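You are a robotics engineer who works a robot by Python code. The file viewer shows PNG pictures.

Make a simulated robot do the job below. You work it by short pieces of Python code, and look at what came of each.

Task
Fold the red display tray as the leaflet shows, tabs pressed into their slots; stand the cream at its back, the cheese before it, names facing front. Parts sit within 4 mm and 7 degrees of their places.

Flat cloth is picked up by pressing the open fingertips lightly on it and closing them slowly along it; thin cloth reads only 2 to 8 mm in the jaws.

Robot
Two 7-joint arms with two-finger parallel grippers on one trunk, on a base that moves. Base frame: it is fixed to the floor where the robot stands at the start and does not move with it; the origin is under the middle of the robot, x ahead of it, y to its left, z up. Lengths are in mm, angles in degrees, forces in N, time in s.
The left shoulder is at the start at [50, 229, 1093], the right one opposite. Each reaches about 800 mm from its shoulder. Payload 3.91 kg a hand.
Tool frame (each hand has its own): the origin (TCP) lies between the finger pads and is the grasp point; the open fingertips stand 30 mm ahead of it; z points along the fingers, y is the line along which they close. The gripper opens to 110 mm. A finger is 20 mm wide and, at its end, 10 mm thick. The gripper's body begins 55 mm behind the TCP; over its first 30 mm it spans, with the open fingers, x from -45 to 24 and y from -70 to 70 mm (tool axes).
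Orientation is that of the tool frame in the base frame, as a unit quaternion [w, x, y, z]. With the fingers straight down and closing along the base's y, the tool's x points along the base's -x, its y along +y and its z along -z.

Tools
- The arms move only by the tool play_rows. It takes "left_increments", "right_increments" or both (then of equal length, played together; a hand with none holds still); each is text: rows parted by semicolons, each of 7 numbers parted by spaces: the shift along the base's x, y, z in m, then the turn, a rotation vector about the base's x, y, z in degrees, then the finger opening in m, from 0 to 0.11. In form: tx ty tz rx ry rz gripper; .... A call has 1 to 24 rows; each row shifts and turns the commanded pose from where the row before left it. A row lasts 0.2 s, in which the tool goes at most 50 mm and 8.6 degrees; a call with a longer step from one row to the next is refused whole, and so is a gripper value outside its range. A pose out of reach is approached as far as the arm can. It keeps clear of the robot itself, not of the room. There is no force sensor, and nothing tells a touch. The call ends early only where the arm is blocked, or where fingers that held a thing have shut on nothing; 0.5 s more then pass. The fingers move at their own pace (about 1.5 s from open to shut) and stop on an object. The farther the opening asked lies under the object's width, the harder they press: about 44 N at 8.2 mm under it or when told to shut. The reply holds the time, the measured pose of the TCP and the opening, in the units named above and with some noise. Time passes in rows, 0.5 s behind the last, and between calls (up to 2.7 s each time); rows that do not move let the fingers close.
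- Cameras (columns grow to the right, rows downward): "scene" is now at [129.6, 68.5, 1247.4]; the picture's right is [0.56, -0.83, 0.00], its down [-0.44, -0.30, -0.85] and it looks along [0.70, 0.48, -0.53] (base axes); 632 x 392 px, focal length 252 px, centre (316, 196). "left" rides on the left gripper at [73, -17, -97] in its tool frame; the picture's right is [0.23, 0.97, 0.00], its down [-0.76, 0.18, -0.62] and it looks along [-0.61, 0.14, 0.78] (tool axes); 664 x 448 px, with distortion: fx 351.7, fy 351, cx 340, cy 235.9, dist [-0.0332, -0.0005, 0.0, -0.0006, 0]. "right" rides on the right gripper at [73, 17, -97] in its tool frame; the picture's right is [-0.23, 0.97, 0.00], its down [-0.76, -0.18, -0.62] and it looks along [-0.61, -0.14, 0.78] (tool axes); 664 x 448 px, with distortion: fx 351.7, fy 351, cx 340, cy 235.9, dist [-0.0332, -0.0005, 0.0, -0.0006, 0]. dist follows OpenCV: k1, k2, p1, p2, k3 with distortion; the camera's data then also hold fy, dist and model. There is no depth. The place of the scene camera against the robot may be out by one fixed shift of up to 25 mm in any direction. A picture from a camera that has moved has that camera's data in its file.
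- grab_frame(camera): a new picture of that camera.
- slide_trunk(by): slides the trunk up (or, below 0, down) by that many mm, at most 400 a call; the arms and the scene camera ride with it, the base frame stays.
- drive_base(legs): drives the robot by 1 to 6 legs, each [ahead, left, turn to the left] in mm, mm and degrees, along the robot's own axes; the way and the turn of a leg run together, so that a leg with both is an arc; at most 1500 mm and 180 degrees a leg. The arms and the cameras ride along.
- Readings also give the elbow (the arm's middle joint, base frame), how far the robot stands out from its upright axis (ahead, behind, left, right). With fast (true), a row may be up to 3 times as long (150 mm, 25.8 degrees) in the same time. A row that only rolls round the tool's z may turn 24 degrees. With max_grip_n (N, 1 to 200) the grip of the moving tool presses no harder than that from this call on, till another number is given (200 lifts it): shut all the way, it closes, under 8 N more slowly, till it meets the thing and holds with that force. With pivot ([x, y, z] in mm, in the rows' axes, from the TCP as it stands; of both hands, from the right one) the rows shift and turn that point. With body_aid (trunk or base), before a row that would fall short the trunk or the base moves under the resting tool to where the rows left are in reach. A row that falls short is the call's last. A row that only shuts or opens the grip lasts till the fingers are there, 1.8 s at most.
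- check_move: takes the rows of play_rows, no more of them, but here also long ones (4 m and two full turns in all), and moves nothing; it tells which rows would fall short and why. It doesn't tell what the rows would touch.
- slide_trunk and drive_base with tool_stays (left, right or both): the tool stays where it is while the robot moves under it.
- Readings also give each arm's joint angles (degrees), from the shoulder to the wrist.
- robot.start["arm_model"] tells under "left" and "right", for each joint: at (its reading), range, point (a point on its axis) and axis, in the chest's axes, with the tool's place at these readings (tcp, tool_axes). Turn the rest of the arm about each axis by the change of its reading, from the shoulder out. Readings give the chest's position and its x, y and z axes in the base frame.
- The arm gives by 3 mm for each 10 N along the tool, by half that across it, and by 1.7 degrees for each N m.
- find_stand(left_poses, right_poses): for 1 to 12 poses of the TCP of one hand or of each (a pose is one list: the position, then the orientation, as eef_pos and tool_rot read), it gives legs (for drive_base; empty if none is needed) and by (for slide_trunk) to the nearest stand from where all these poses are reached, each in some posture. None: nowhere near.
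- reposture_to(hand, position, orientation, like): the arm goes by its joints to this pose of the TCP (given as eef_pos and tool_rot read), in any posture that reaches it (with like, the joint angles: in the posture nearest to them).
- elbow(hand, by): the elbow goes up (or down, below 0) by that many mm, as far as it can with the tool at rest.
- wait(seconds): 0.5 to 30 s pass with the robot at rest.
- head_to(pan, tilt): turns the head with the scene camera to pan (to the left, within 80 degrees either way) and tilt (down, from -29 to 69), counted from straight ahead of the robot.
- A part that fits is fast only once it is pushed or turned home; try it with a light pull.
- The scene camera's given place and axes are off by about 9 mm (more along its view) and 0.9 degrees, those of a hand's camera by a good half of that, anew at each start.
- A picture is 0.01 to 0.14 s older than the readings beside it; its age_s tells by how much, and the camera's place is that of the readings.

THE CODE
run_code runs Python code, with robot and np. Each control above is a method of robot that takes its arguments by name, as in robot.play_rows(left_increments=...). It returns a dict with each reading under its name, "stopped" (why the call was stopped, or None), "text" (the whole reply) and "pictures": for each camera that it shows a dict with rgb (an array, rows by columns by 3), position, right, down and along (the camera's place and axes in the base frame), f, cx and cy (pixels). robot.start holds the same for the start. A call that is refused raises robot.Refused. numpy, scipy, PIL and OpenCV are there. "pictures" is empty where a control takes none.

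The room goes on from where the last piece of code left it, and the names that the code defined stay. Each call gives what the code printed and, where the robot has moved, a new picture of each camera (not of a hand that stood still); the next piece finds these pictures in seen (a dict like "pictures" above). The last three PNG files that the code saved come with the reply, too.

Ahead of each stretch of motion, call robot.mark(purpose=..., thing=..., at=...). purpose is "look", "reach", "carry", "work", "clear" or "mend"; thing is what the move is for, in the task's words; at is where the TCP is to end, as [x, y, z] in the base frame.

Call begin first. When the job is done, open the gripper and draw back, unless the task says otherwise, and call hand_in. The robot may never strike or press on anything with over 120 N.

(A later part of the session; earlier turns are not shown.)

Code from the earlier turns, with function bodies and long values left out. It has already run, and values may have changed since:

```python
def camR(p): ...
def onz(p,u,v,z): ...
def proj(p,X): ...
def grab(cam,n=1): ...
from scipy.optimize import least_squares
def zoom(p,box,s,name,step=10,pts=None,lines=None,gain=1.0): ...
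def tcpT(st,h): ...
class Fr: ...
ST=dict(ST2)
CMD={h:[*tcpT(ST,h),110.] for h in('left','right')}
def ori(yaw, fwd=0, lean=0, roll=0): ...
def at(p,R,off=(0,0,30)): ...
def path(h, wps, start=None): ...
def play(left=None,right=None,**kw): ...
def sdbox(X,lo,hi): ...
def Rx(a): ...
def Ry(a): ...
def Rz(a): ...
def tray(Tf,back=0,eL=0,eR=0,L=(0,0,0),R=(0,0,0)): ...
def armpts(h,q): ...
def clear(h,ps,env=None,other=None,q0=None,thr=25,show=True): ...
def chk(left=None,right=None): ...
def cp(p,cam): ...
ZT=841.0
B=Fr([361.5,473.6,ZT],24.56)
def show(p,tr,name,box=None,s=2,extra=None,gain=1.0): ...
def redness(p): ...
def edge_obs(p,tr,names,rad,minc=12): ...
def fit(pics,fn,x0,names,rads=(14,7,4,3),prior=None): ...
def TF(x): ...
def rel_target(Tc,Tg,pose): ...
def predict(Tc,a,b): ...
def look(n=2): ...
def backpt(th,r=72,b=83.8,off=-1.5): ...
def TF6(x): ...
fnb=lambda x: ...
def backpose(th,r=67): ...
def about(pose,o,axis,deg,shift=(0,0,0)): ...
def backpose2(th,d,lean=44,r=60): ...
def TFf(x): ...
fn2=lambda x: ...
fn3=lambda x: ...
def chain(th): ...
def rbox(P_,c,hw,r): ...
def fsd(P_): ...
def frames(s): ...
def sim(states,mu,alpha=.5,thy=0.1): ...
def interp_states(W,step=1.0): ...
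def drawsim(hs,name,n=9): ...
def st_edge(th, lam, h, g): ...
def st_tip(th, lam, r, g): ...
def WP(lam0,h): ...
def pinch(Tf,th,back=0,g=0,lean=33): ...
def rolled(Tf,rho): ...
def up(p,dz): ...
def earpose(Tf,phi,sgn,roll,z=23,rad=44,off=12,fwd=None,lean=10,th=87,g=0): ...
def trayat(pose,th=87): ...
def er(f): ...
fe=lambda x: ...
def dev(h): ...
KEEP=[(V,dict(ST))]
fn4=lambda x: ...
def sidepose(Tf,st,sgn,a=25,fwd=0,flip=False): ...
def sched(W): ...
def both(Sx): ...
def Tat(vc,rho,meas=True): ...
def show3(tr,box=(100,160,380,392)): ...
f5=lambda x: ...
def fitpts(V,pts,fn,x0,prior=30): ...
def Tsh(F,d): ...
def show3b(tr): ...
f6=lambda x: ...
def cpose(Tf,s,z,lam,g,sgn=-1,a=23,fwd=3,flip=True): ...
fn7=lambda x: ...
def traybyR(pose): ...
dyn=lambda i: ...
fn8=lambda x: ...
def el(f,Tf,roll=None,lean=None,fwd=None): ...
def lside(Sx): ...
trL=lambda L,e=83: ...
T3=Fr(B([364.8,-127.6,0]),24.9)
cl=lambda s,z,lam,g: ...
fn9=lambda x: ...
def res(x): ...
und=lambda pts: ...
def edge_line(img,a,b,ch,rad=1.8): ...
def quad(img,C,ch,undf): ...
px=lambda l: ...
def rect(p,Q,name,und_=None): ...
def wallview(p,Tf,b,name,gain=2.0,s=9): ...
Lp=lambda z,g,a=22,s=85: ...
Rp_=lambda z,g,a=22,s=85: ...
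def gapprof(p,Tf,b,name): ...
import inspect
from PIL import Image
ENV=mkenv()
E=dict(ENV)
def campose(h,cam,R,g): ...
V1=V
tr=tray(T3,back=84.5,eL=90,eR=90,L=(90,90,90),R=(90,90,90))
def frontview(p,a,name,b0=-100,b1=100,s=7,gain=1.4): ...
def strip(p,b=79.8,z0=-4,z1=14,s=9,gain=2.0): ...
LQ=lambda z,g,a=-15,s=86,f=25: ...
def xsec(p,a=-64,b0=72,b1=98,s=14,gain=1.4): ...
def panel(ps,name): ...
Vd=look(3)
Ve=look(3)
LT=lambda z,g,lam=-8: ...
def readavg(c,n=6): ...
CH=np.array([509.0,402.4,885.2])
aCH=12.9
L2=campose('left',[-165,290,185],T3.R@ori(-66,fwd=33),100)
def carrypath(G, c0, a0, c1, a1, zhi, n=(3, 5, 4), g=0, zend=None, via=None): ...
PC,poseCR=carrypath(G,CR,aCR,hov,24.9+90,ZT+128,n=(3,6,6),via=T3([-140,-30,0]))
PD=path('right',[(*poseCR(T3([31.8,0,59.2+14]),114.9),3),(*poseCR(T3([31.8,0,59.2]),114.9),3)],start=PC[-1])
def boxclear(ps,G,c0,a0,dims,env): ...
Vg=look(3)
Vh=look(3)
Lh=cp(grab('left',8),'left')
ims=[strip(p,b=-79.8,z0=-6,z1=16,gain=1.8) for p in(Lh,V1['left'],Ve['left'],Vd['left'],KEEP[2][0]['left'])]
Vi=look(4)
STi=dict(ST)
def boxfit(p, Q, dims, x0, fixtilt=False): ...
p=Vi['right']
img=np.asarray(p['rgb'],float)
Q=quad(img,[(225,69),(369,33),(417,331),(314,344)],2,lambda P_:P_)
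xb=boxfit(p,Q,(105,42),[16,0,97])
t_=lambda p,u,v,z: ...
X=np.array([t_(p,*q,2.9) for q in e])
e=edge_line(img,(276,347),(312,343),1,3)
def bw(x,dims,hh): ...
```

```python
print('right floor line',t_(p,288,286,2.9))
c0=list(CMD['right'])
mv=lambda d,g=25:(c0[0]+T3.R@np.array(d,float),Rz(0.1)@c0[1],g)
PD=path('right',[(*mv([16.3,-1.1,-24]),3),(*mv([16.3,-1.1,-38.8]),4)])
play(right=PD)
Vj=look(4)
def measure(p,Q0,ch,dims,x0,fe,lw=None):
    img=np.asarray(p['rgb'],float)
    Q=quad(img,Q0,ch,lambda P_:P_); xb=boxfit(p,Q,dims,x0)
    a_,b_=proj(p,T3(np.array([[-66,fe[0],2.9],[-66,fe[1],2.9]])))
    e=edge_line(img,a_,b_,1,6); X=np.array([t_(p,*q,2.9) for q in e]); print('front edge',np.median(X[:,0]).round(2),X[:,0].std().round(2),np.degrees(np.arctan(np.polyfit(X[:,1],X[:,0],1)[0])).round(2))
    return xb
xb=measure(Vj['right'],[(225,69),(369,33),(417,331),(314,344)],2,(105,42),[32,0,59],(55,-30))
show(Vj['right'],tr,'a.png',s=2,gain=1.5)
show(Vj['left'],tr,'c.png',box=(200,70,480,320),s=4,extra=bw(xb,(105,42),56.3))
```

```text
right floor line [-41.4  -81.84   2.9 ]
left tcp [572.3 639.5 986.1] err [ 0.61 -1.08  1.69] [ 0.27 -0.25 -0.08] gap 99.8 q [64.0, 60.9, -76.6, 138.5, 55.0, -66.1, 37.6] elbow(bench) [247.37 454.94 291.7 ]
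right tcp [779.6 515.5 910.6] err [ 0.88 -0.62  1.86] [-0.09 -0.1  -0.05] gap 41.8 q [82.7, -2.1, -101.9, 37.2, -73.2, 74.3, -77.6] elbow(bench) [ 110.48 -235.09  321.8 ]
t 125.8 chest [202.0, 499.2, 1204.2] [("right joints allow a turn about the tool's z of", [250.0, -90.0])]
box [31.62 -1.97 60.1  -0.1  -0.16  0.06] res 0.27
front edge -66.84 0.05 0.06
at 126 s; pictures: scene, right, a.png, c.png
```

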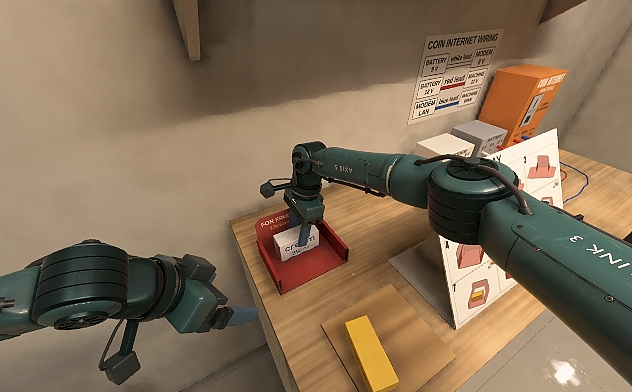

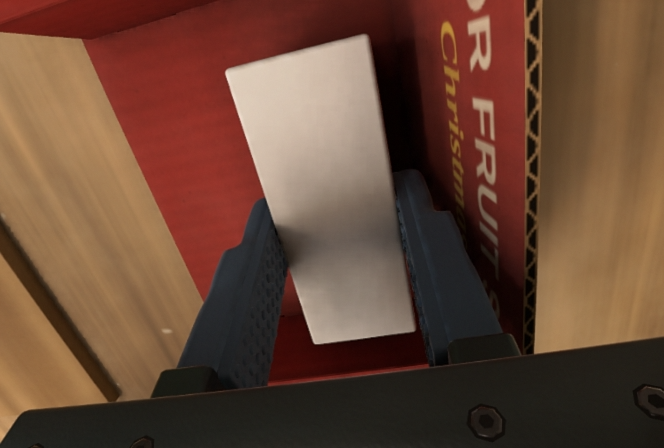

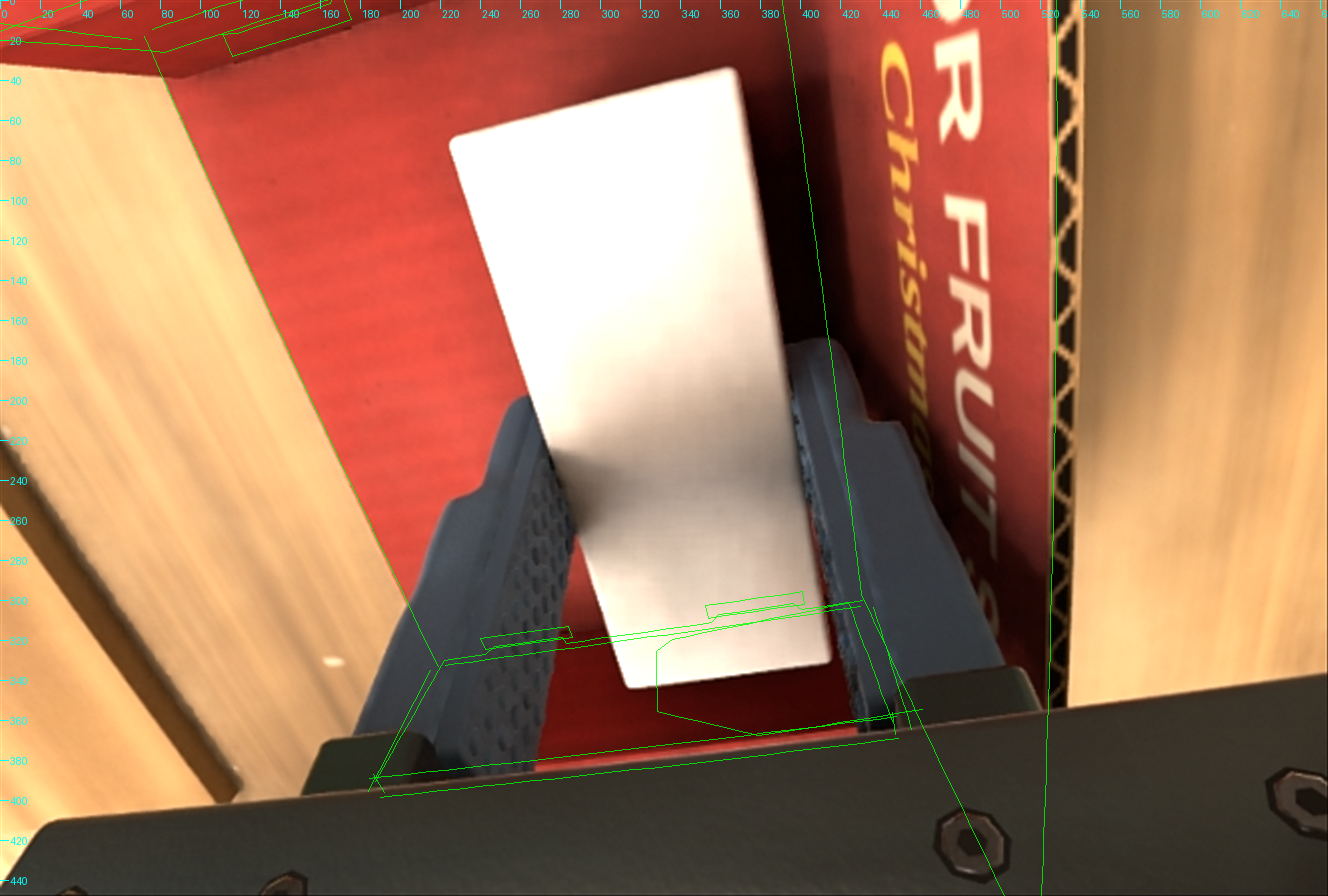

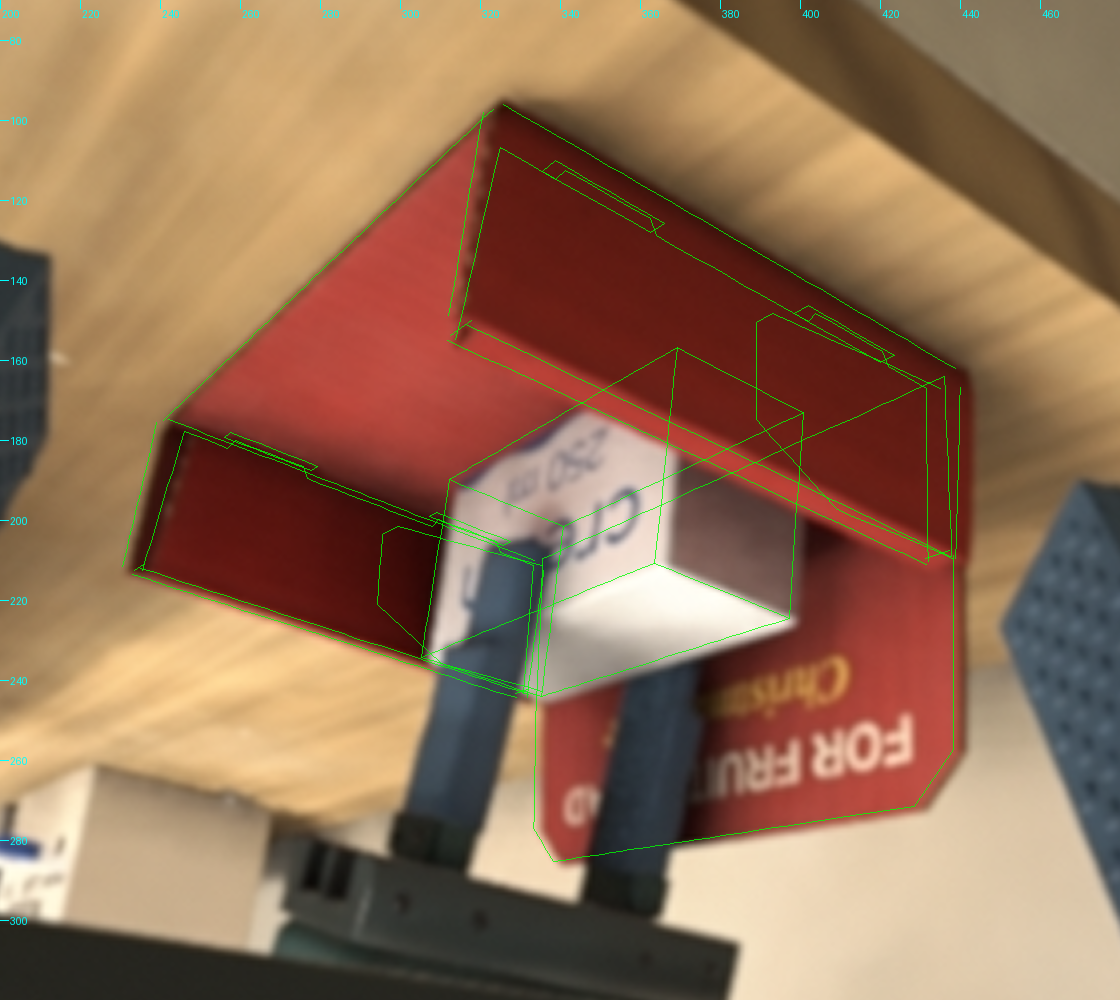

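```python
p=Vj['right']
print('left inner bottom',t_(p,95,37.5,2.9),t_(p,180,12,2.9),'right floor line',t_(p,290,317,2.9))
t,Rm=tcpT(ST,'right')
for uv in[(423,180),(431,205),(451,212),(462,245),(468,262),(492,318),(502,336)]:
    o=(p['position']-t)@Rm; X=onz(p,*uv,ZT); d=(X-p['position'])@Rm; k=(10-o[0])/d[0]; P_=o+k*d; print(uv,'thick %.1f  above tip %.1f'%(P_[1]-20.9,30-P_[2]))
p=Vg['right']; Q2=[(2.5,78),(113,72),(178,318),(93,316)]
X=np.array([onz(p,*q,885.2) for q in Q2]); d=(X[0]+X[1]-X[2]-X[3])/2; print('cheese',X.mean(0),np.degrees(np.arctan2(d[1],d[0])),np.linalg.norm(d),np.linalg.norm(X[0]-X[1]),np.linalg.norm(X[2]-X[3]))
Rg2=ori(aCH,fwd=12,roll=180); G2=[at(CH+[0,0,-18],Rg2),Rg2,64]
c0=list(CMD['right']); op=[c0[0],c0[1],47]
Rmid=ori(62,fwd=12,roll=180)
PRr=path('right',[(c0[0]+T3.R@[-1,0,36],c0[1],47,3),(at(T3([-115,0,92]),Rmid),Rmid,60,7),(G2[0]+T3.R@[4,0,38],Rz(1)@Rg2,64,6),(*G2,4)],start=op)
E3={k:v for k,v in E.items() if k!='cr'}; E3['cr']=(T3([31.8,0,59.2]),T3.R,(-21,-52.5,-56.3),(21,52.5,0))
qr=clear('right',PRr,env=E3,other=[L2],thr=45)
for q_ in PRr: print(T3.inv(q_[0]+30*q_[1][:,2]).round(),end=' ')
chk(right=PRr)
```

```text
left inner bottom [-60.1   78.71   2.9 ] [-19.44  78.46   2.9 ] right floor line [-18.31 -83.06   2.9 ]
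(423, 180) thick 8.8  above tip 13.5
(431, 205) thick 8.5  above tip 28.4
(451, 212) thick 13.1  above tip 33.5
(462, 245) thick 12.3  above tip 47.9
(468, 262) thick 12.1  above tip 54.1
(492, 318) thick 12.3  above tip 70.8
(502, 336) thick 12.7  above tip 75.1
cheese [508.33 403.75 885.2 ] 13.028525168679078 110.6217377528024 43.843026778168195 44.81022610084431
right steps [31.  8.] ikerr 0.3 q end [  93.66   31.03 -123.21  134.9  -123.91   67.65  100.28] 
  near: {('finger', 'back'): (2.9, 0), ('finger', 'cr'): (2.1, 0), ('body', 'back'): (22.1, 0), ('arm', 'leaf'): (36.3, 5), ('finger', 'ch'): (8.5, 19), ('finger', 'board'): (13.1, 19), ('finger', 'bench'): (24.1, 19)}
[32. -1. 53.] [32. -1. 66.] [31. -1. 74.] [26. -1. 79.] [12. -1. 83.] [-10.  -1.  86.] [-36.  -1.  88.] [-63.  -0.  90.] [-91.  -0.  92.] [-115.    0.   92.] [-141.    1.   91.] [-170.    1.   88.] [-201.    2.   83.] [-228.    3.   77.] [-247.    4.   71.] [-256.    3.   64.] [-258.    3.   57.] [-259.    3.   48.] [-260.    3.   37.] [-260.    3.   26.] every row is in reach
at 126 s; pictures: scene
```

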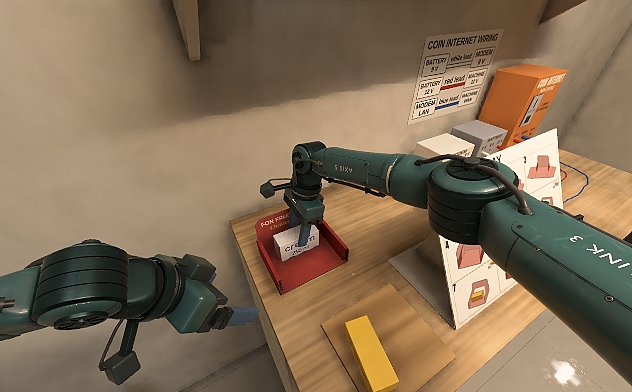

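```python
robot.mark(purpose='clear',thing='cream',at=[float(x) for x in PRr[2][0]])
play(right=[op])
Vk=look(2)
print(ST['right_finger_gap'])
if ST['right_finger_gap']>45:
    robot.mark(purpose='reach',thing='cheese',at=[float(x) for x in G2[0]])
    play(right=PRr)
Vl=look(4)
show(Vl['left'],tr,'c.png',box=(200,70,480,320),s=4,extra=bw(np.array([31.8,0,59.2,0]),(105,42),56.3))
```

```text
left tcp [572.5 639.5 985.9] err [ 0.81 -1.08  1.49] [ 0.19 -0.07  0.02] gap 99.8 q [64.0, 60.9, -76.6, 138.5, 55.0, -66.1, 37.6] elbow(bench) [247.37 454.94 291.7 ]
right tcp [778.6 515.4 907. ] err [-0.12 -0.72 -1.74] [-0.26 -0.12 -0.21] gap 47.5 q [82.5, -2.3, -102.0, 37.0, -73.4, 74.2, -77.6] elbow(bench) [ 107.32 -235.51  320.8 ]
t 127.2 chest [202.4, 499.2, 1204.1] [("right joints allow a turn about the tool's z of", [250.0, -90.0])]
47.5
left tcp [572.5 639.4 985.9] err [ 0.81 -1.18  1.49] [ 0.19 -0.07  0.02] gap 99.8 q [63.7, 60.8, -76.4, 138.5, 54.9, -66.1, 37.5] elbow(bench) [247.37 454.94 291.7 ]
right tcp [502.2 399.2 896.6] err [-0.72 -1.81  0.06] [-0.2  -0.04  0.01] gap 62.5 q [93.3, 31.3, -123.0, 134.8, -124.1, 67.8, 99.9] elbow(bench) [   7.45 -385.47  368.3 ]
t 131.7 chest [202.4, 499.2, 1204.6] [("right joints allow a turn about the tool's z of", [120.0, -290.0])]
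at 132 s; pictures: scene, right, c.png
```

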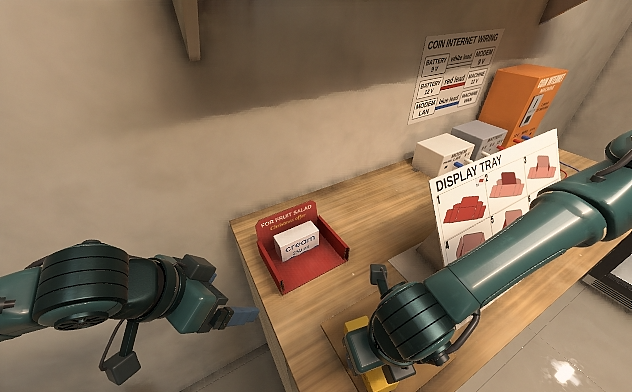

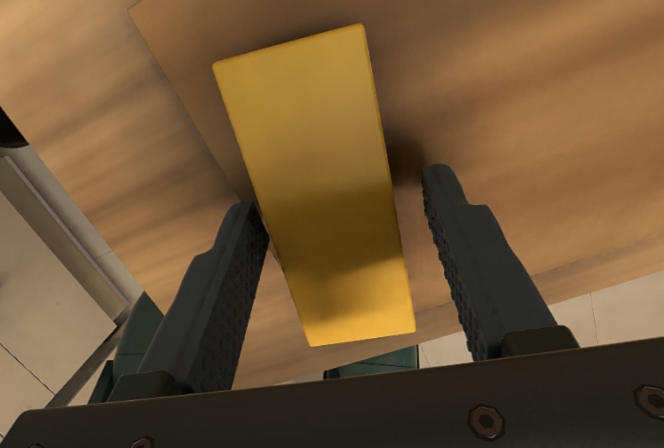

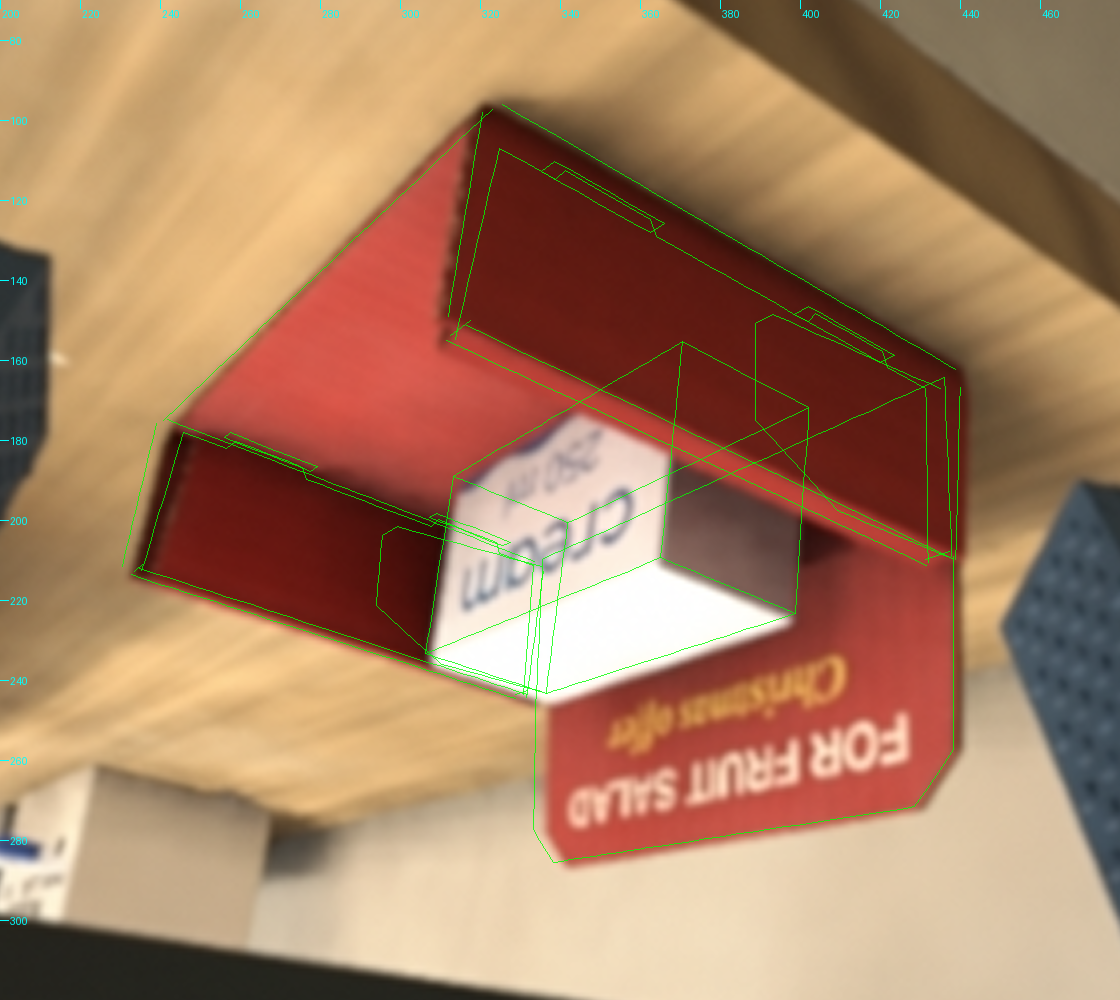

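```python
for nm,VV in(('j',Vj),('k',Vk),('l',Vl)):
    for c_ in('left','scene'):
        print(nm,c_,end=' '); x=fit([VV[c_]],fn9,[365,-127.6,25.5,0,84],['base','back'],rads=(7,4,3,3),prior=[4,4,3,.3,5])
ims=[]
for VV in(Vj,Vk,Vl):
    zoom(VV['left'],(220,80,450,300),2,'t.png',step=20); ims.append(np.array(Image.open('t.png')))
ims2=[]
for VV in(Vj,Vk,Vl):
    zoom(VV['scene'],(245,190,360,300),4,'t.png',step=20); ims2.append(np.array(Image.open('t.png')))
Image.fromarray(np.vstack([np.hstack(ims),np.hstack(ims2)])).save('t.png')
show(Vk['right'],tr,'a.png',s=2,gain=1.5)
```

```text
j left fit [ 365.85 -127.01   25.38   -0.3    83.97] n [98] med 0.15
j scene fit [ 364.38 -122.59   24.76   -0.01   84.  ] n [106] med 0.18
k left fit [ 364.93 -121.13   26.61    0.91   86.82] n [112] med 0.25
k scene fit [ 364.09 -123.87   26.09   -0.01   84.07] n [110] med 0.2
l left fit [ 364.66 -120.2    26.57    1.57   86.99] n [118] med 0.13
l scene fit [ 364.24 -126.92   25.93    0.01   84.06] n [125] med 0.18
at 132 s; pictures: t.png, a.png
```

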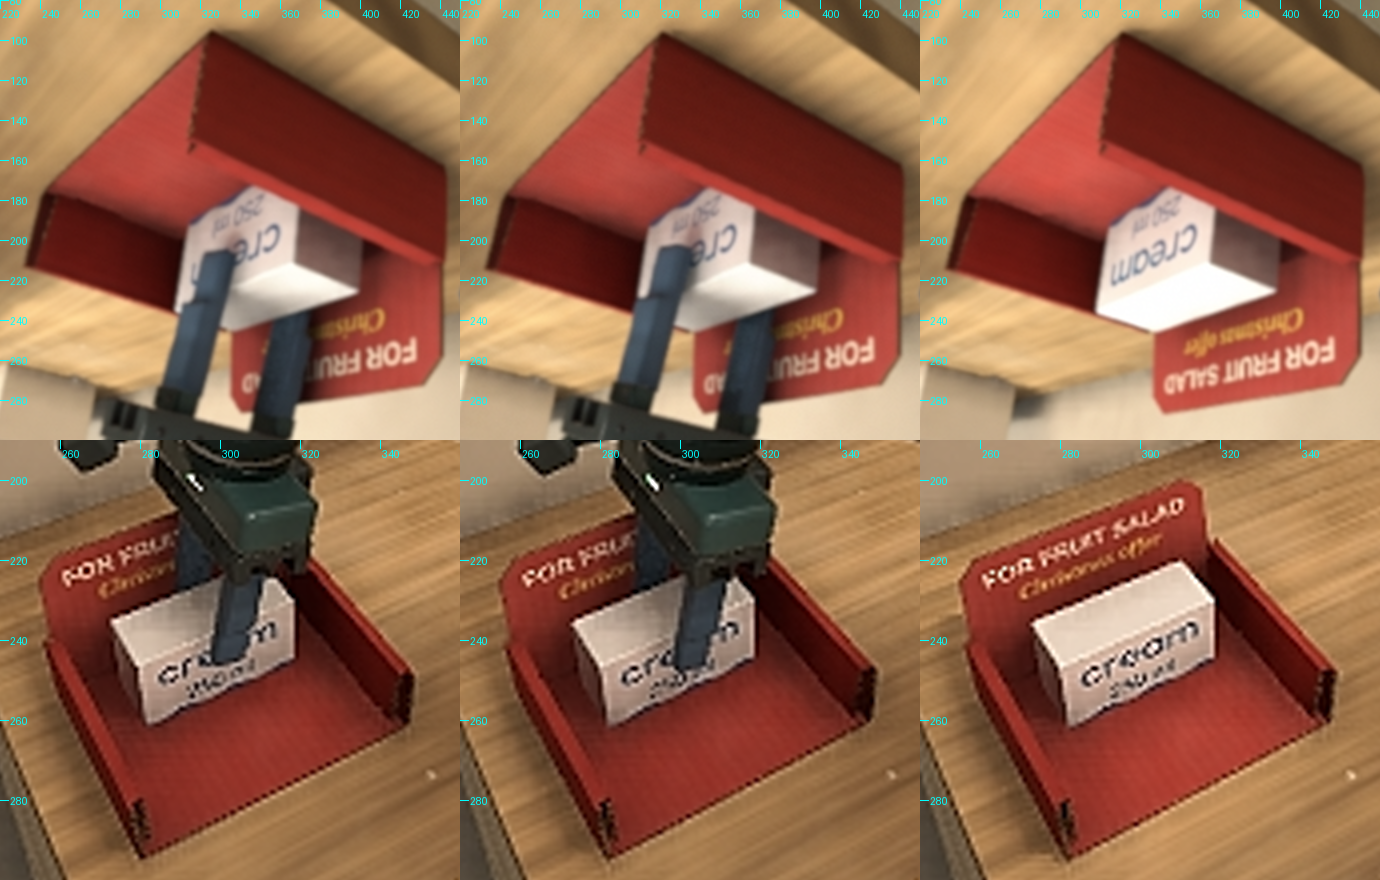

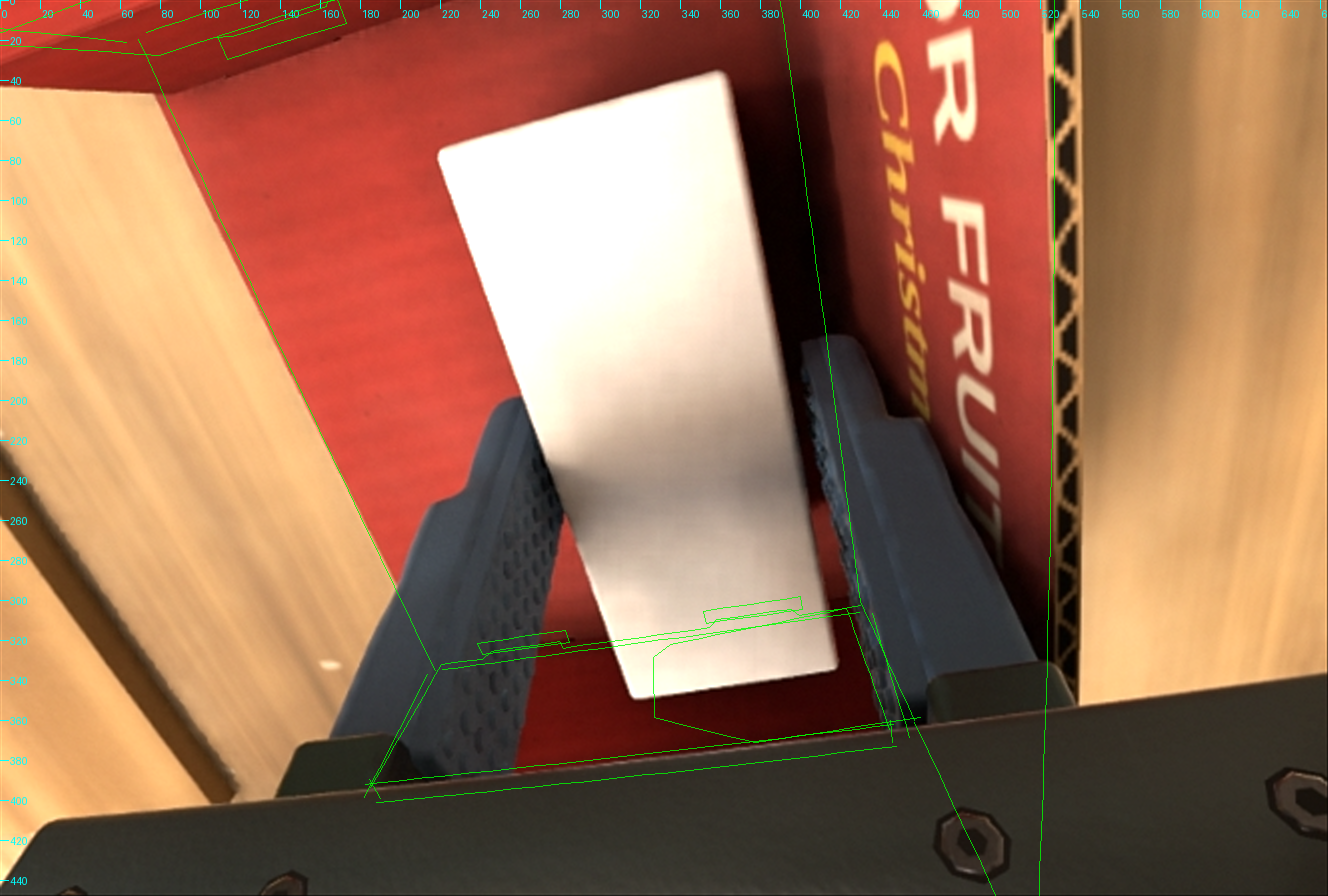

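```python
p=Vk['right']
xb=measure(p,[(217,75),(362,34),(420,334),(316,350)],2,(105,42),[32,0,59],(55,-30))
print('left inner bottom',t_(p,113,38,2.9),t_(p,170,20,2.9),'right floor line',t_(p,290,320,2.9))
T4=Tsh(T3,[-0.2,-1.6,1.25]); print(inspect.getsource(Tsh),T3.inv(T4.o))
play(right=[[G2[0],G2[1],28]],max_grip_n=16)
Vm=look(2)
a1=24.9+1.25+90
PC2,poseCH=carrypath(G2,CH,aCH,T4([-38,0,36.9+28]),a1,ZT+104,n=(3,7,7),g=28,via=T3([-150,0,0]))
E4={k:v for k,v in ENV.items() if k not in('cr','ch')}; E4.update(tray(T4,back=84,eL=90,eR=90,L=(90,90,90),R=(90,90,90))); E4['cr']=(T4([31.8,0,59.2]),T4.R,(-21,-52.5,-56.3),(21,52.5,0))
clear('right',[[a,b,44.5] for a,b,_ in PC2],env=E4,other=[L2],thr=45)
boxclear(PC2,G2,CH,aCH,[110,44.5,34],E4)
for q_ in PC2: print(T3.inv(q_[0]+30*q_[1][:,2]).round(),end=' ')
```

```text
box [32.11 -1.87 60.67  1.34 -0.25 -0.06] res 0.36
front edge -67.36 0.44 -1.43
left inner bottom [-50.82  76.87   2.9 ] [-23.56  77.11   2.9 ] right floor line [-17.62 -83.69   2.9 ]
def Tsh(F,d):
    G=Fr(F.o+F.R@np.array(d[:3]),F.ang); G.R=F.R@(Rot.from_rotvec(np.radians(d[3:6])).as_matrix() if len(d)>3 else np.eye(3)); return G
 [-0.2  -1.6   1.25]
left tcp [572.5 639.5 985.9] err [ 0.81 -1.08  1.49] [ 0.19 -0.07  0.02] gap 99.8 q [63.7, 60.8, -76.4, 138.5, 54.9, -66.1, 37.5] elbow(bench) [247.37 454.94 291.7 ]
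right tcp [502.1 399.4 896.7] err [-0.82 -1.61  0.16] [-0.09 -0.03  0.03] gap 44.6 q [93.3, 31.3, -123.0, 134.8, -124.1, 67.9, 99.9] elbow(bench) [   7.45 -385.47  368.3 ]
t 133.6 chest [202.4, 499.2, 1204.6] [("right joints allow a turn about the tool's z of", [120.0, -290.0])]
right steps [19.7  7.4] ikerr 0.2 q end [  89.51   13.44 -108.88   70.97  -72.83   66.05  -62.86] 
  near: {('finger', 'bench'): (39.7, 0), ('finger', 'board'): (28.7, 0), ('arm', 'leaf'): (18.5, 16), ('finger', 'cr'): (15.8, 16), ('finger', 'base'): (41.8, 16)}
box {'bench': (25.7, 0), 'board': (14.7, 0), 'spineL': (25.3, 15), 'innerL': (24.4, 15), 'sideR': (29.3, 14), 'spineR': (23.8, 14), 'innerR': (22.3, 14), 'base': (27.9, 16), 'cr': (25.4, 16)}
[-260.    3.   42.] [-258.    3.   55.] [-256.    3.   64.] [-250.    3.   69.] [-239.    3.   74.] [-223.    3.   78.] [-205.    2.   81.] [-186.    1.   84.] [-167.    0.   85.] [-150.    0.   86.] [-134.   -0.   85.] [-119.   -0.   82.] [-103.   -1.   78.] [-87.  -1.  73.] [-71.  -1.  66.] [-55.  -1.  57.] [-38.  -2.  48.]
at 134 s; pictures: scene, right
```

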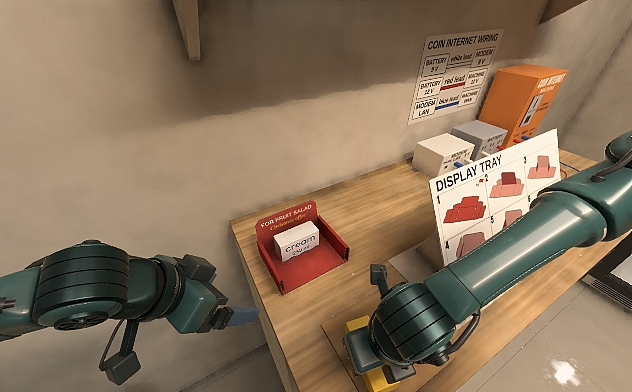

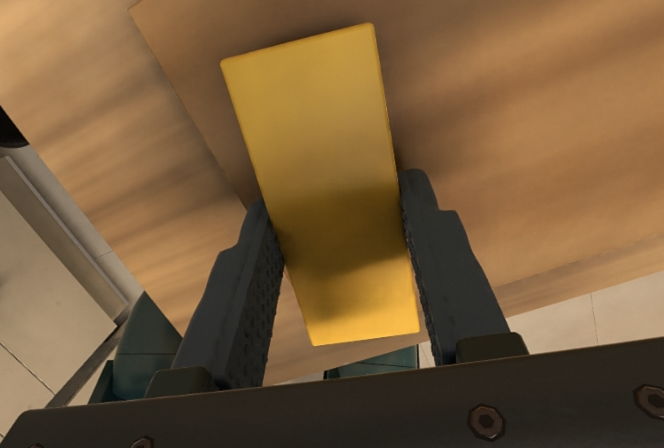

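```python
T4=Fr(T3([-0.2,-1.6,0]),26.2); a1=116.2
PC2,poseCH=carrypath(G2,CH,aCH,T4([-38,0,36.9+28]),a1,ZT+104,n=(3,7,7),g=28,via=T3([-150,0,0]))
E4={k:v for k,v in ENV.items() if k not in('cr','ch')}; E4.update(tray(T4,back=84,eL=90,eR=90,L=(90,90,90),R=(90,90,90))); E4['cr']=(T4([31.8,0,59.2]),T4.R,(-21,-52.5,-56.3),(21,52.5,0))
PD2=path('right',[(*poseCH(T4([-30.5,0,36.9+12]),a1),2),(*poseCH(T4([-30.5,0,36.9]),a1),3)],start=PC2[-1])
qs=clear('right',[[a,b,44.5] for a,b,_ in PC2+PD2],env=E4,other=[L2],thr=45)
o,R,lo,hi=ENV['leaf']
for q_ in qs[::3]+[qs[-1]]:
    X=armpts('right',q_); d=sdbox((X-o)@R,lo,hi); print(d.min().round(1),B.inv(X[d.argmin()]).round(),q_.round())
for nm,q_ in(('cream hover',[87.5,4.2,-101.7,50.6,-72.8,74.9,-70.8]),('press',[94.6,6.2,-122.8,54.1,-67.1,64.6,18.3])):
    X=armpts('right',np.array(q_)); d=sdbox((X-o)@R,lo,hi); print(nm,d.min().round(1),B.inv(X[d.argmin()]).round())
X=armpts('right',np.array(STi['right_joint angles'])); 
zoom(Vi['scene'],(280,100,600,260),4,'a.png',step=20,pts=proj(Vi['scene'],X)); print(((X-Vi['scene']['position'])@camR(Vi['scene']))[:,2].round(), B.inv(X).round())
```

```text
right steps [19.7  7.4] ikerr 0.2 q end [  86.06   11.16 -109.58   65.87  -73.46   64.46  -65.56] 
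  near: {('finger', 'bench'): (16.8, 21), ('finger', 'board'): (28.7, 0), ('arm', 'leaf'): (10.2, 21), ('finger', 'cr'): (5.1, 21), ('finger', 'base'): (13.8, 21), ('body', 'back'): (35.4, 21), ('body', 'cr'): (34.7, 21)}
184.4 [  36. -240.  313.] [  96.   32. -122.  136. -121.   68.   99.]
193.2 [  44. -220.  328.] [ 101.   33. -120.  137. -114.   66.   88.]
170.0 [  84. -208.  330.] [ 104.   33. -119.  128. -104.   59.   55.]
132.9 [ 134. -218.  334.] [ 104.   30. -118.  114.  -91.   55.   19.]
101.9 [ 166. -239.  332.] [  99.   25. -114.   99.  -81.   57.  -17.]
77.1 [ 196. -245.  315.] [  92.   17. -110.   79.  -74.   63.  -51.]
67.8 [ 197. -246.  299.] [  87.   12. -109.   67.  -73.   65.  -65.]
65.2 [ 197. -245.  290.] [  86.   11. -110.   66.  -73.   64.  -66.]
65.2 [ 197. -245.  290.] [  86.   11. -110.   66.  -73.   64.  -66.]
cream hover 91.8 [ 203. -235.  326.]
press 82.8 [ 219. -250.  329.]
[ 35.  58.  81. 104. 128. 151. 174. 197. 220. 243. 267. 290. 290. 307.
 325. 342. 360. 377. 395. 412. 429. 447. 464. 482.] [[-181. -140.  364.]
 [-155. -152.  362.]
 [-130. -164.  360.]
 [-104. -175.  359.]
 [ -78. -187.  357.]
 [ -53. -199.  356.]
 [ -27. -210.  354.]
 [  -1. -222.  352.]
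 [  24. -234.  351.]
 [  50. -245.  349.]
 [  75. -257.  348.]
 [ 101. -269.  346.]
 [ 101. -269.  346.]
 [ 127. -260.  341.]
 [ 152. -252.  336.]
 [ 178. -243.  331.]
 [ 203. -235.  326.]
 [ 229. -226.  321.]
 [ 254. -218.  317.]
 [ 280. -209.  312.]
 [ 305. -201.  307.]
 [ 331. -192.  302.]
 [ 356. -184.  297.]
 [ 382. -175.  292.]]
at 134 s; pictures: a.png
```

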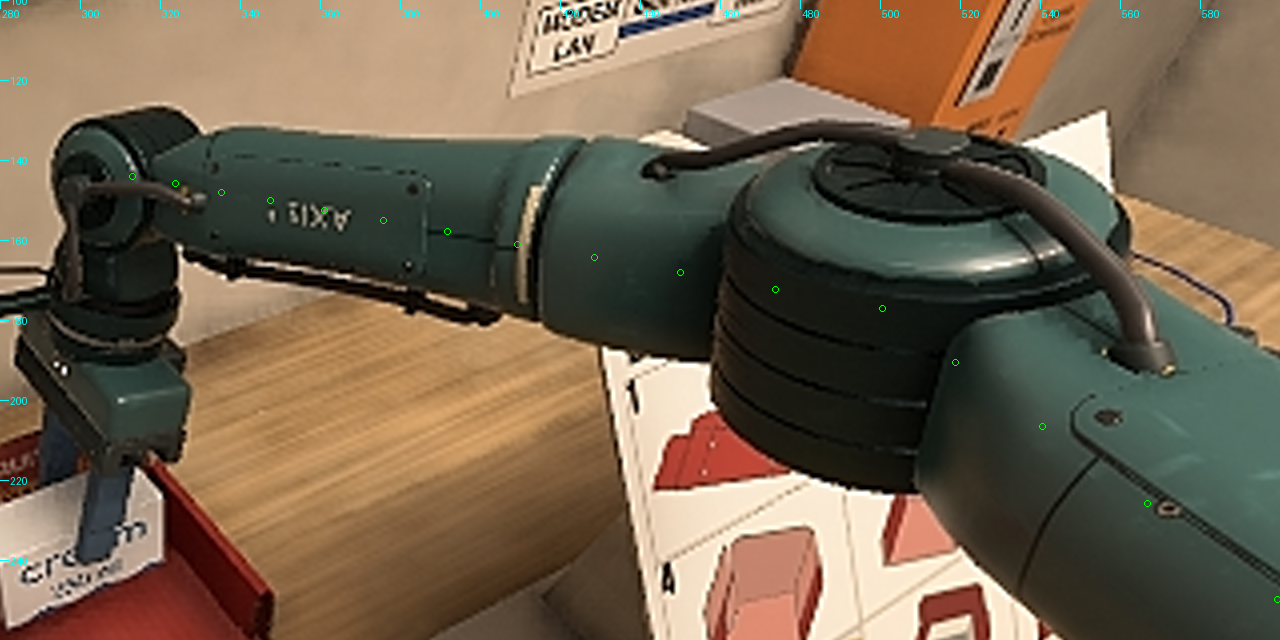

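```python
robot.mark(purpose='carry',thing='cheese',at=[float(x) for x in PD2[-1][0]])
play(right=PC2)
Vn=look(4)
X=armpts('right',np.array(ST['right_joint angles'])); d=sdbox((X-o)@R,lo,hi); print('leaf',d.min().round(1),B.inv(X[d.argmin()]).round())
T3old=T3; T3=T4
tr=tray(T3,back=84,eL=90,eR=90,L=(90,90,90),R=(90,90,90))
show(Vn['right'],tr,'a.png',s=2,gain=1.5,extra=bw(np.array([31.8,0,59.2,0]),(105,42),56.3))
```

```text
left tcp [572.5 639.3 986. ] err [ 0.81 -1.28  1.59] [ 0.35 -0.25  0.09] gap 99.8 q [65.0, 61.0, -77.5, 138.6, 55.2, -65.8, 37.9] elbow(bench) [248.91 455.89 295.7 ]
right tcp [717.1 483.7 917.1] err [ 1.62 -1.56 -0.14] [-0.14 -0.14 -0.17] gap 44.6 q [88.7, 13.5, -107.5, 70.3, -74.1, 67.0, -63.0] elbow(bench) [  77.9  -314.09  346.5 ]
t 137.5 chest [199.9, 499.2, 1202.2] [("right joints allow a turn about the tool's z of", [250.0, -110.0])]
leaf 71.6 [ 189. -250.  309.]
at 137 s; pictures: scene, right, a.png
```

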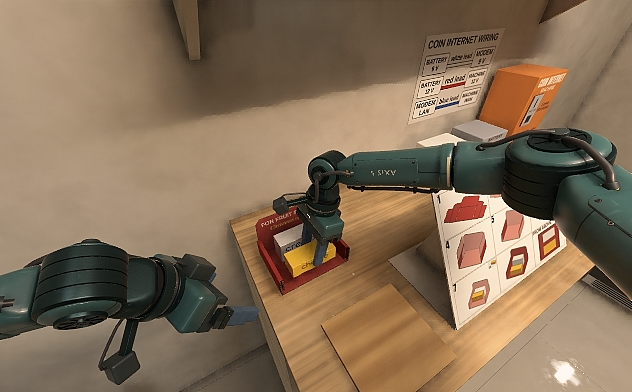

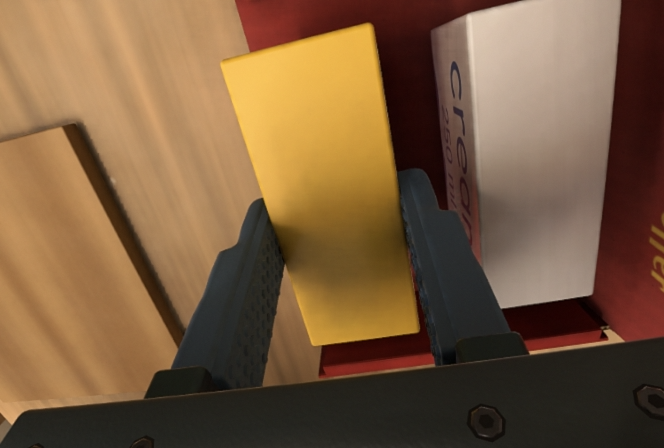

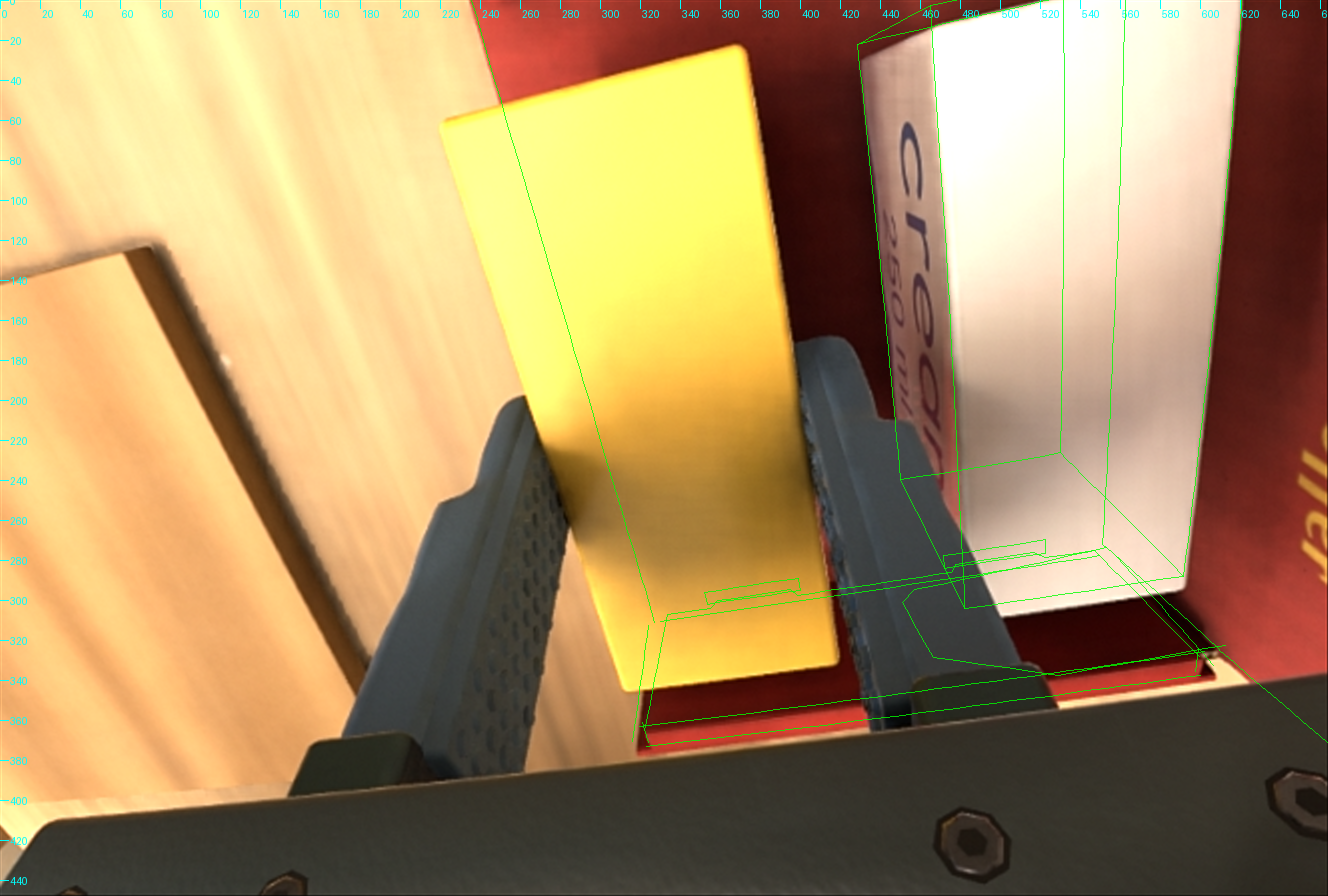

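```python
p=Vn['right']; img=np.asarray(p['rgb'],float)
yl=np.dstack([img[...,1]-img[...,2]]*3)
Q=quad(yl,[(220,60),(373,21),(420,332),(312,347)],0,lambda P_:P_); print(Q)
xc=boxfit(p,Q,(110,45),[-38,0,65])
print('cream bottom corner',t_(p,430.5,30,2.9),'top corners',t_(p,467,13,59.2),t_(p,594,295,59.2),t_(p,620,3,59.2),t_(p,502,308,59.2))
print('front edge',t_(p,236,3,2.9),t_(p,250,50,2.9),'right outer top',t_(p,322,377,51),t_(p,420,366,51),' (was -91.47 with tray centre -1.95)')
print(ST['right_eef_pos'] if 'right_eef_pos' in ST else list(ST))
```

```text
[[218.03  60.53]
 [372.48  20.76]
 [419.61 332.38]
 [311.68 346.41]]
box [-37.94  -1.75  64.85  -0.27  -0.53  -0.07] res 0.29
cream bottom corner [11.16 49.45  2.9 ] top corners [11.12 49.91 59.2 ] [ 53.96 -56.11  59.2 ] [52.54 44.05 59.2 ] [ 18.43 -55.78  59.2 ]
front edge [-66.72  77.32   2.9 ] [-66.62  58.94   2.9 ] right outer top [-66.02 -90.84  51.  ] [-17.39 -91.38  51.  ]  (was -91.47 with tray centre -1.95)
[717.1, 483.7, 917.1]
at 137 s; pictures: none, as the robot has not moved
```

```python
c0=list(CMD['right'])
mv=lambda d,g=28:(c0[0]+T3.R@np.array(d,float),Rz(0.4)@c0[1],g)
PD2=path('right',[(*mv([7.2,-0.3,-16]),2),(*mv([7.2,-0.3,-27.6]),3)])
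play(right=PD2)
Vo=look(4)
p=Vo['right']; img=np.asarray(p['rgb'],float); yl=np.dstack([img[...,1]-img[...,2]]*3)
Q=quad(yl,[(220,60),(373,21),(420,332),(312,347)],0,lambda P_:P_); print(Q)
xc=boxfit(p,Q,(110,45),[-30,0,37])
show(p,tr,'a.png',s=2,gain=1.5,extra=bw(np.array([32.2,-3,59.2,0]),(105,42),56.3))
show(Vo['left'],tr,'c.png',box=(200,70,480,320),s=4,extra=bw(xc,(110,45),34))
```

```text
left tcp [572.6 639.6 985.9] err [ 0.91 -0.98  1.49] [ 0.21 -0.11 -0.13] gap 99.8 q [65.0, 61.0, -77.5, 138.6, 55.2, -65.7, 37.9] elbow(bench) [248.91 455.89 295.7 ]
right tcp [721.2 487.4 889.5] err [-0.87 -0.77 -0.14] [-0.18 -0.28 -0.16] gap 44.6 q [85.5, 11.6, -108.1, 66.1, -75.1, 65.4, -65.5] elbow(bench) [  79.66 -305.66  329.3 ]
t 138.7 chest [200.0, 499.3, 1202.2] [("right joints allow a turn about the tool's z of", [250.0, -100.0])]
[[218.04  60.43]
 [372.39  21.  ]
 [419.42 332.39]
 [311.73 346.42]]
box [-31.62  -0.31  36.53   0.19  -0.51  -0.08] res 0.34
at 139 s; pictures: scene, right, a.png, c.png
```

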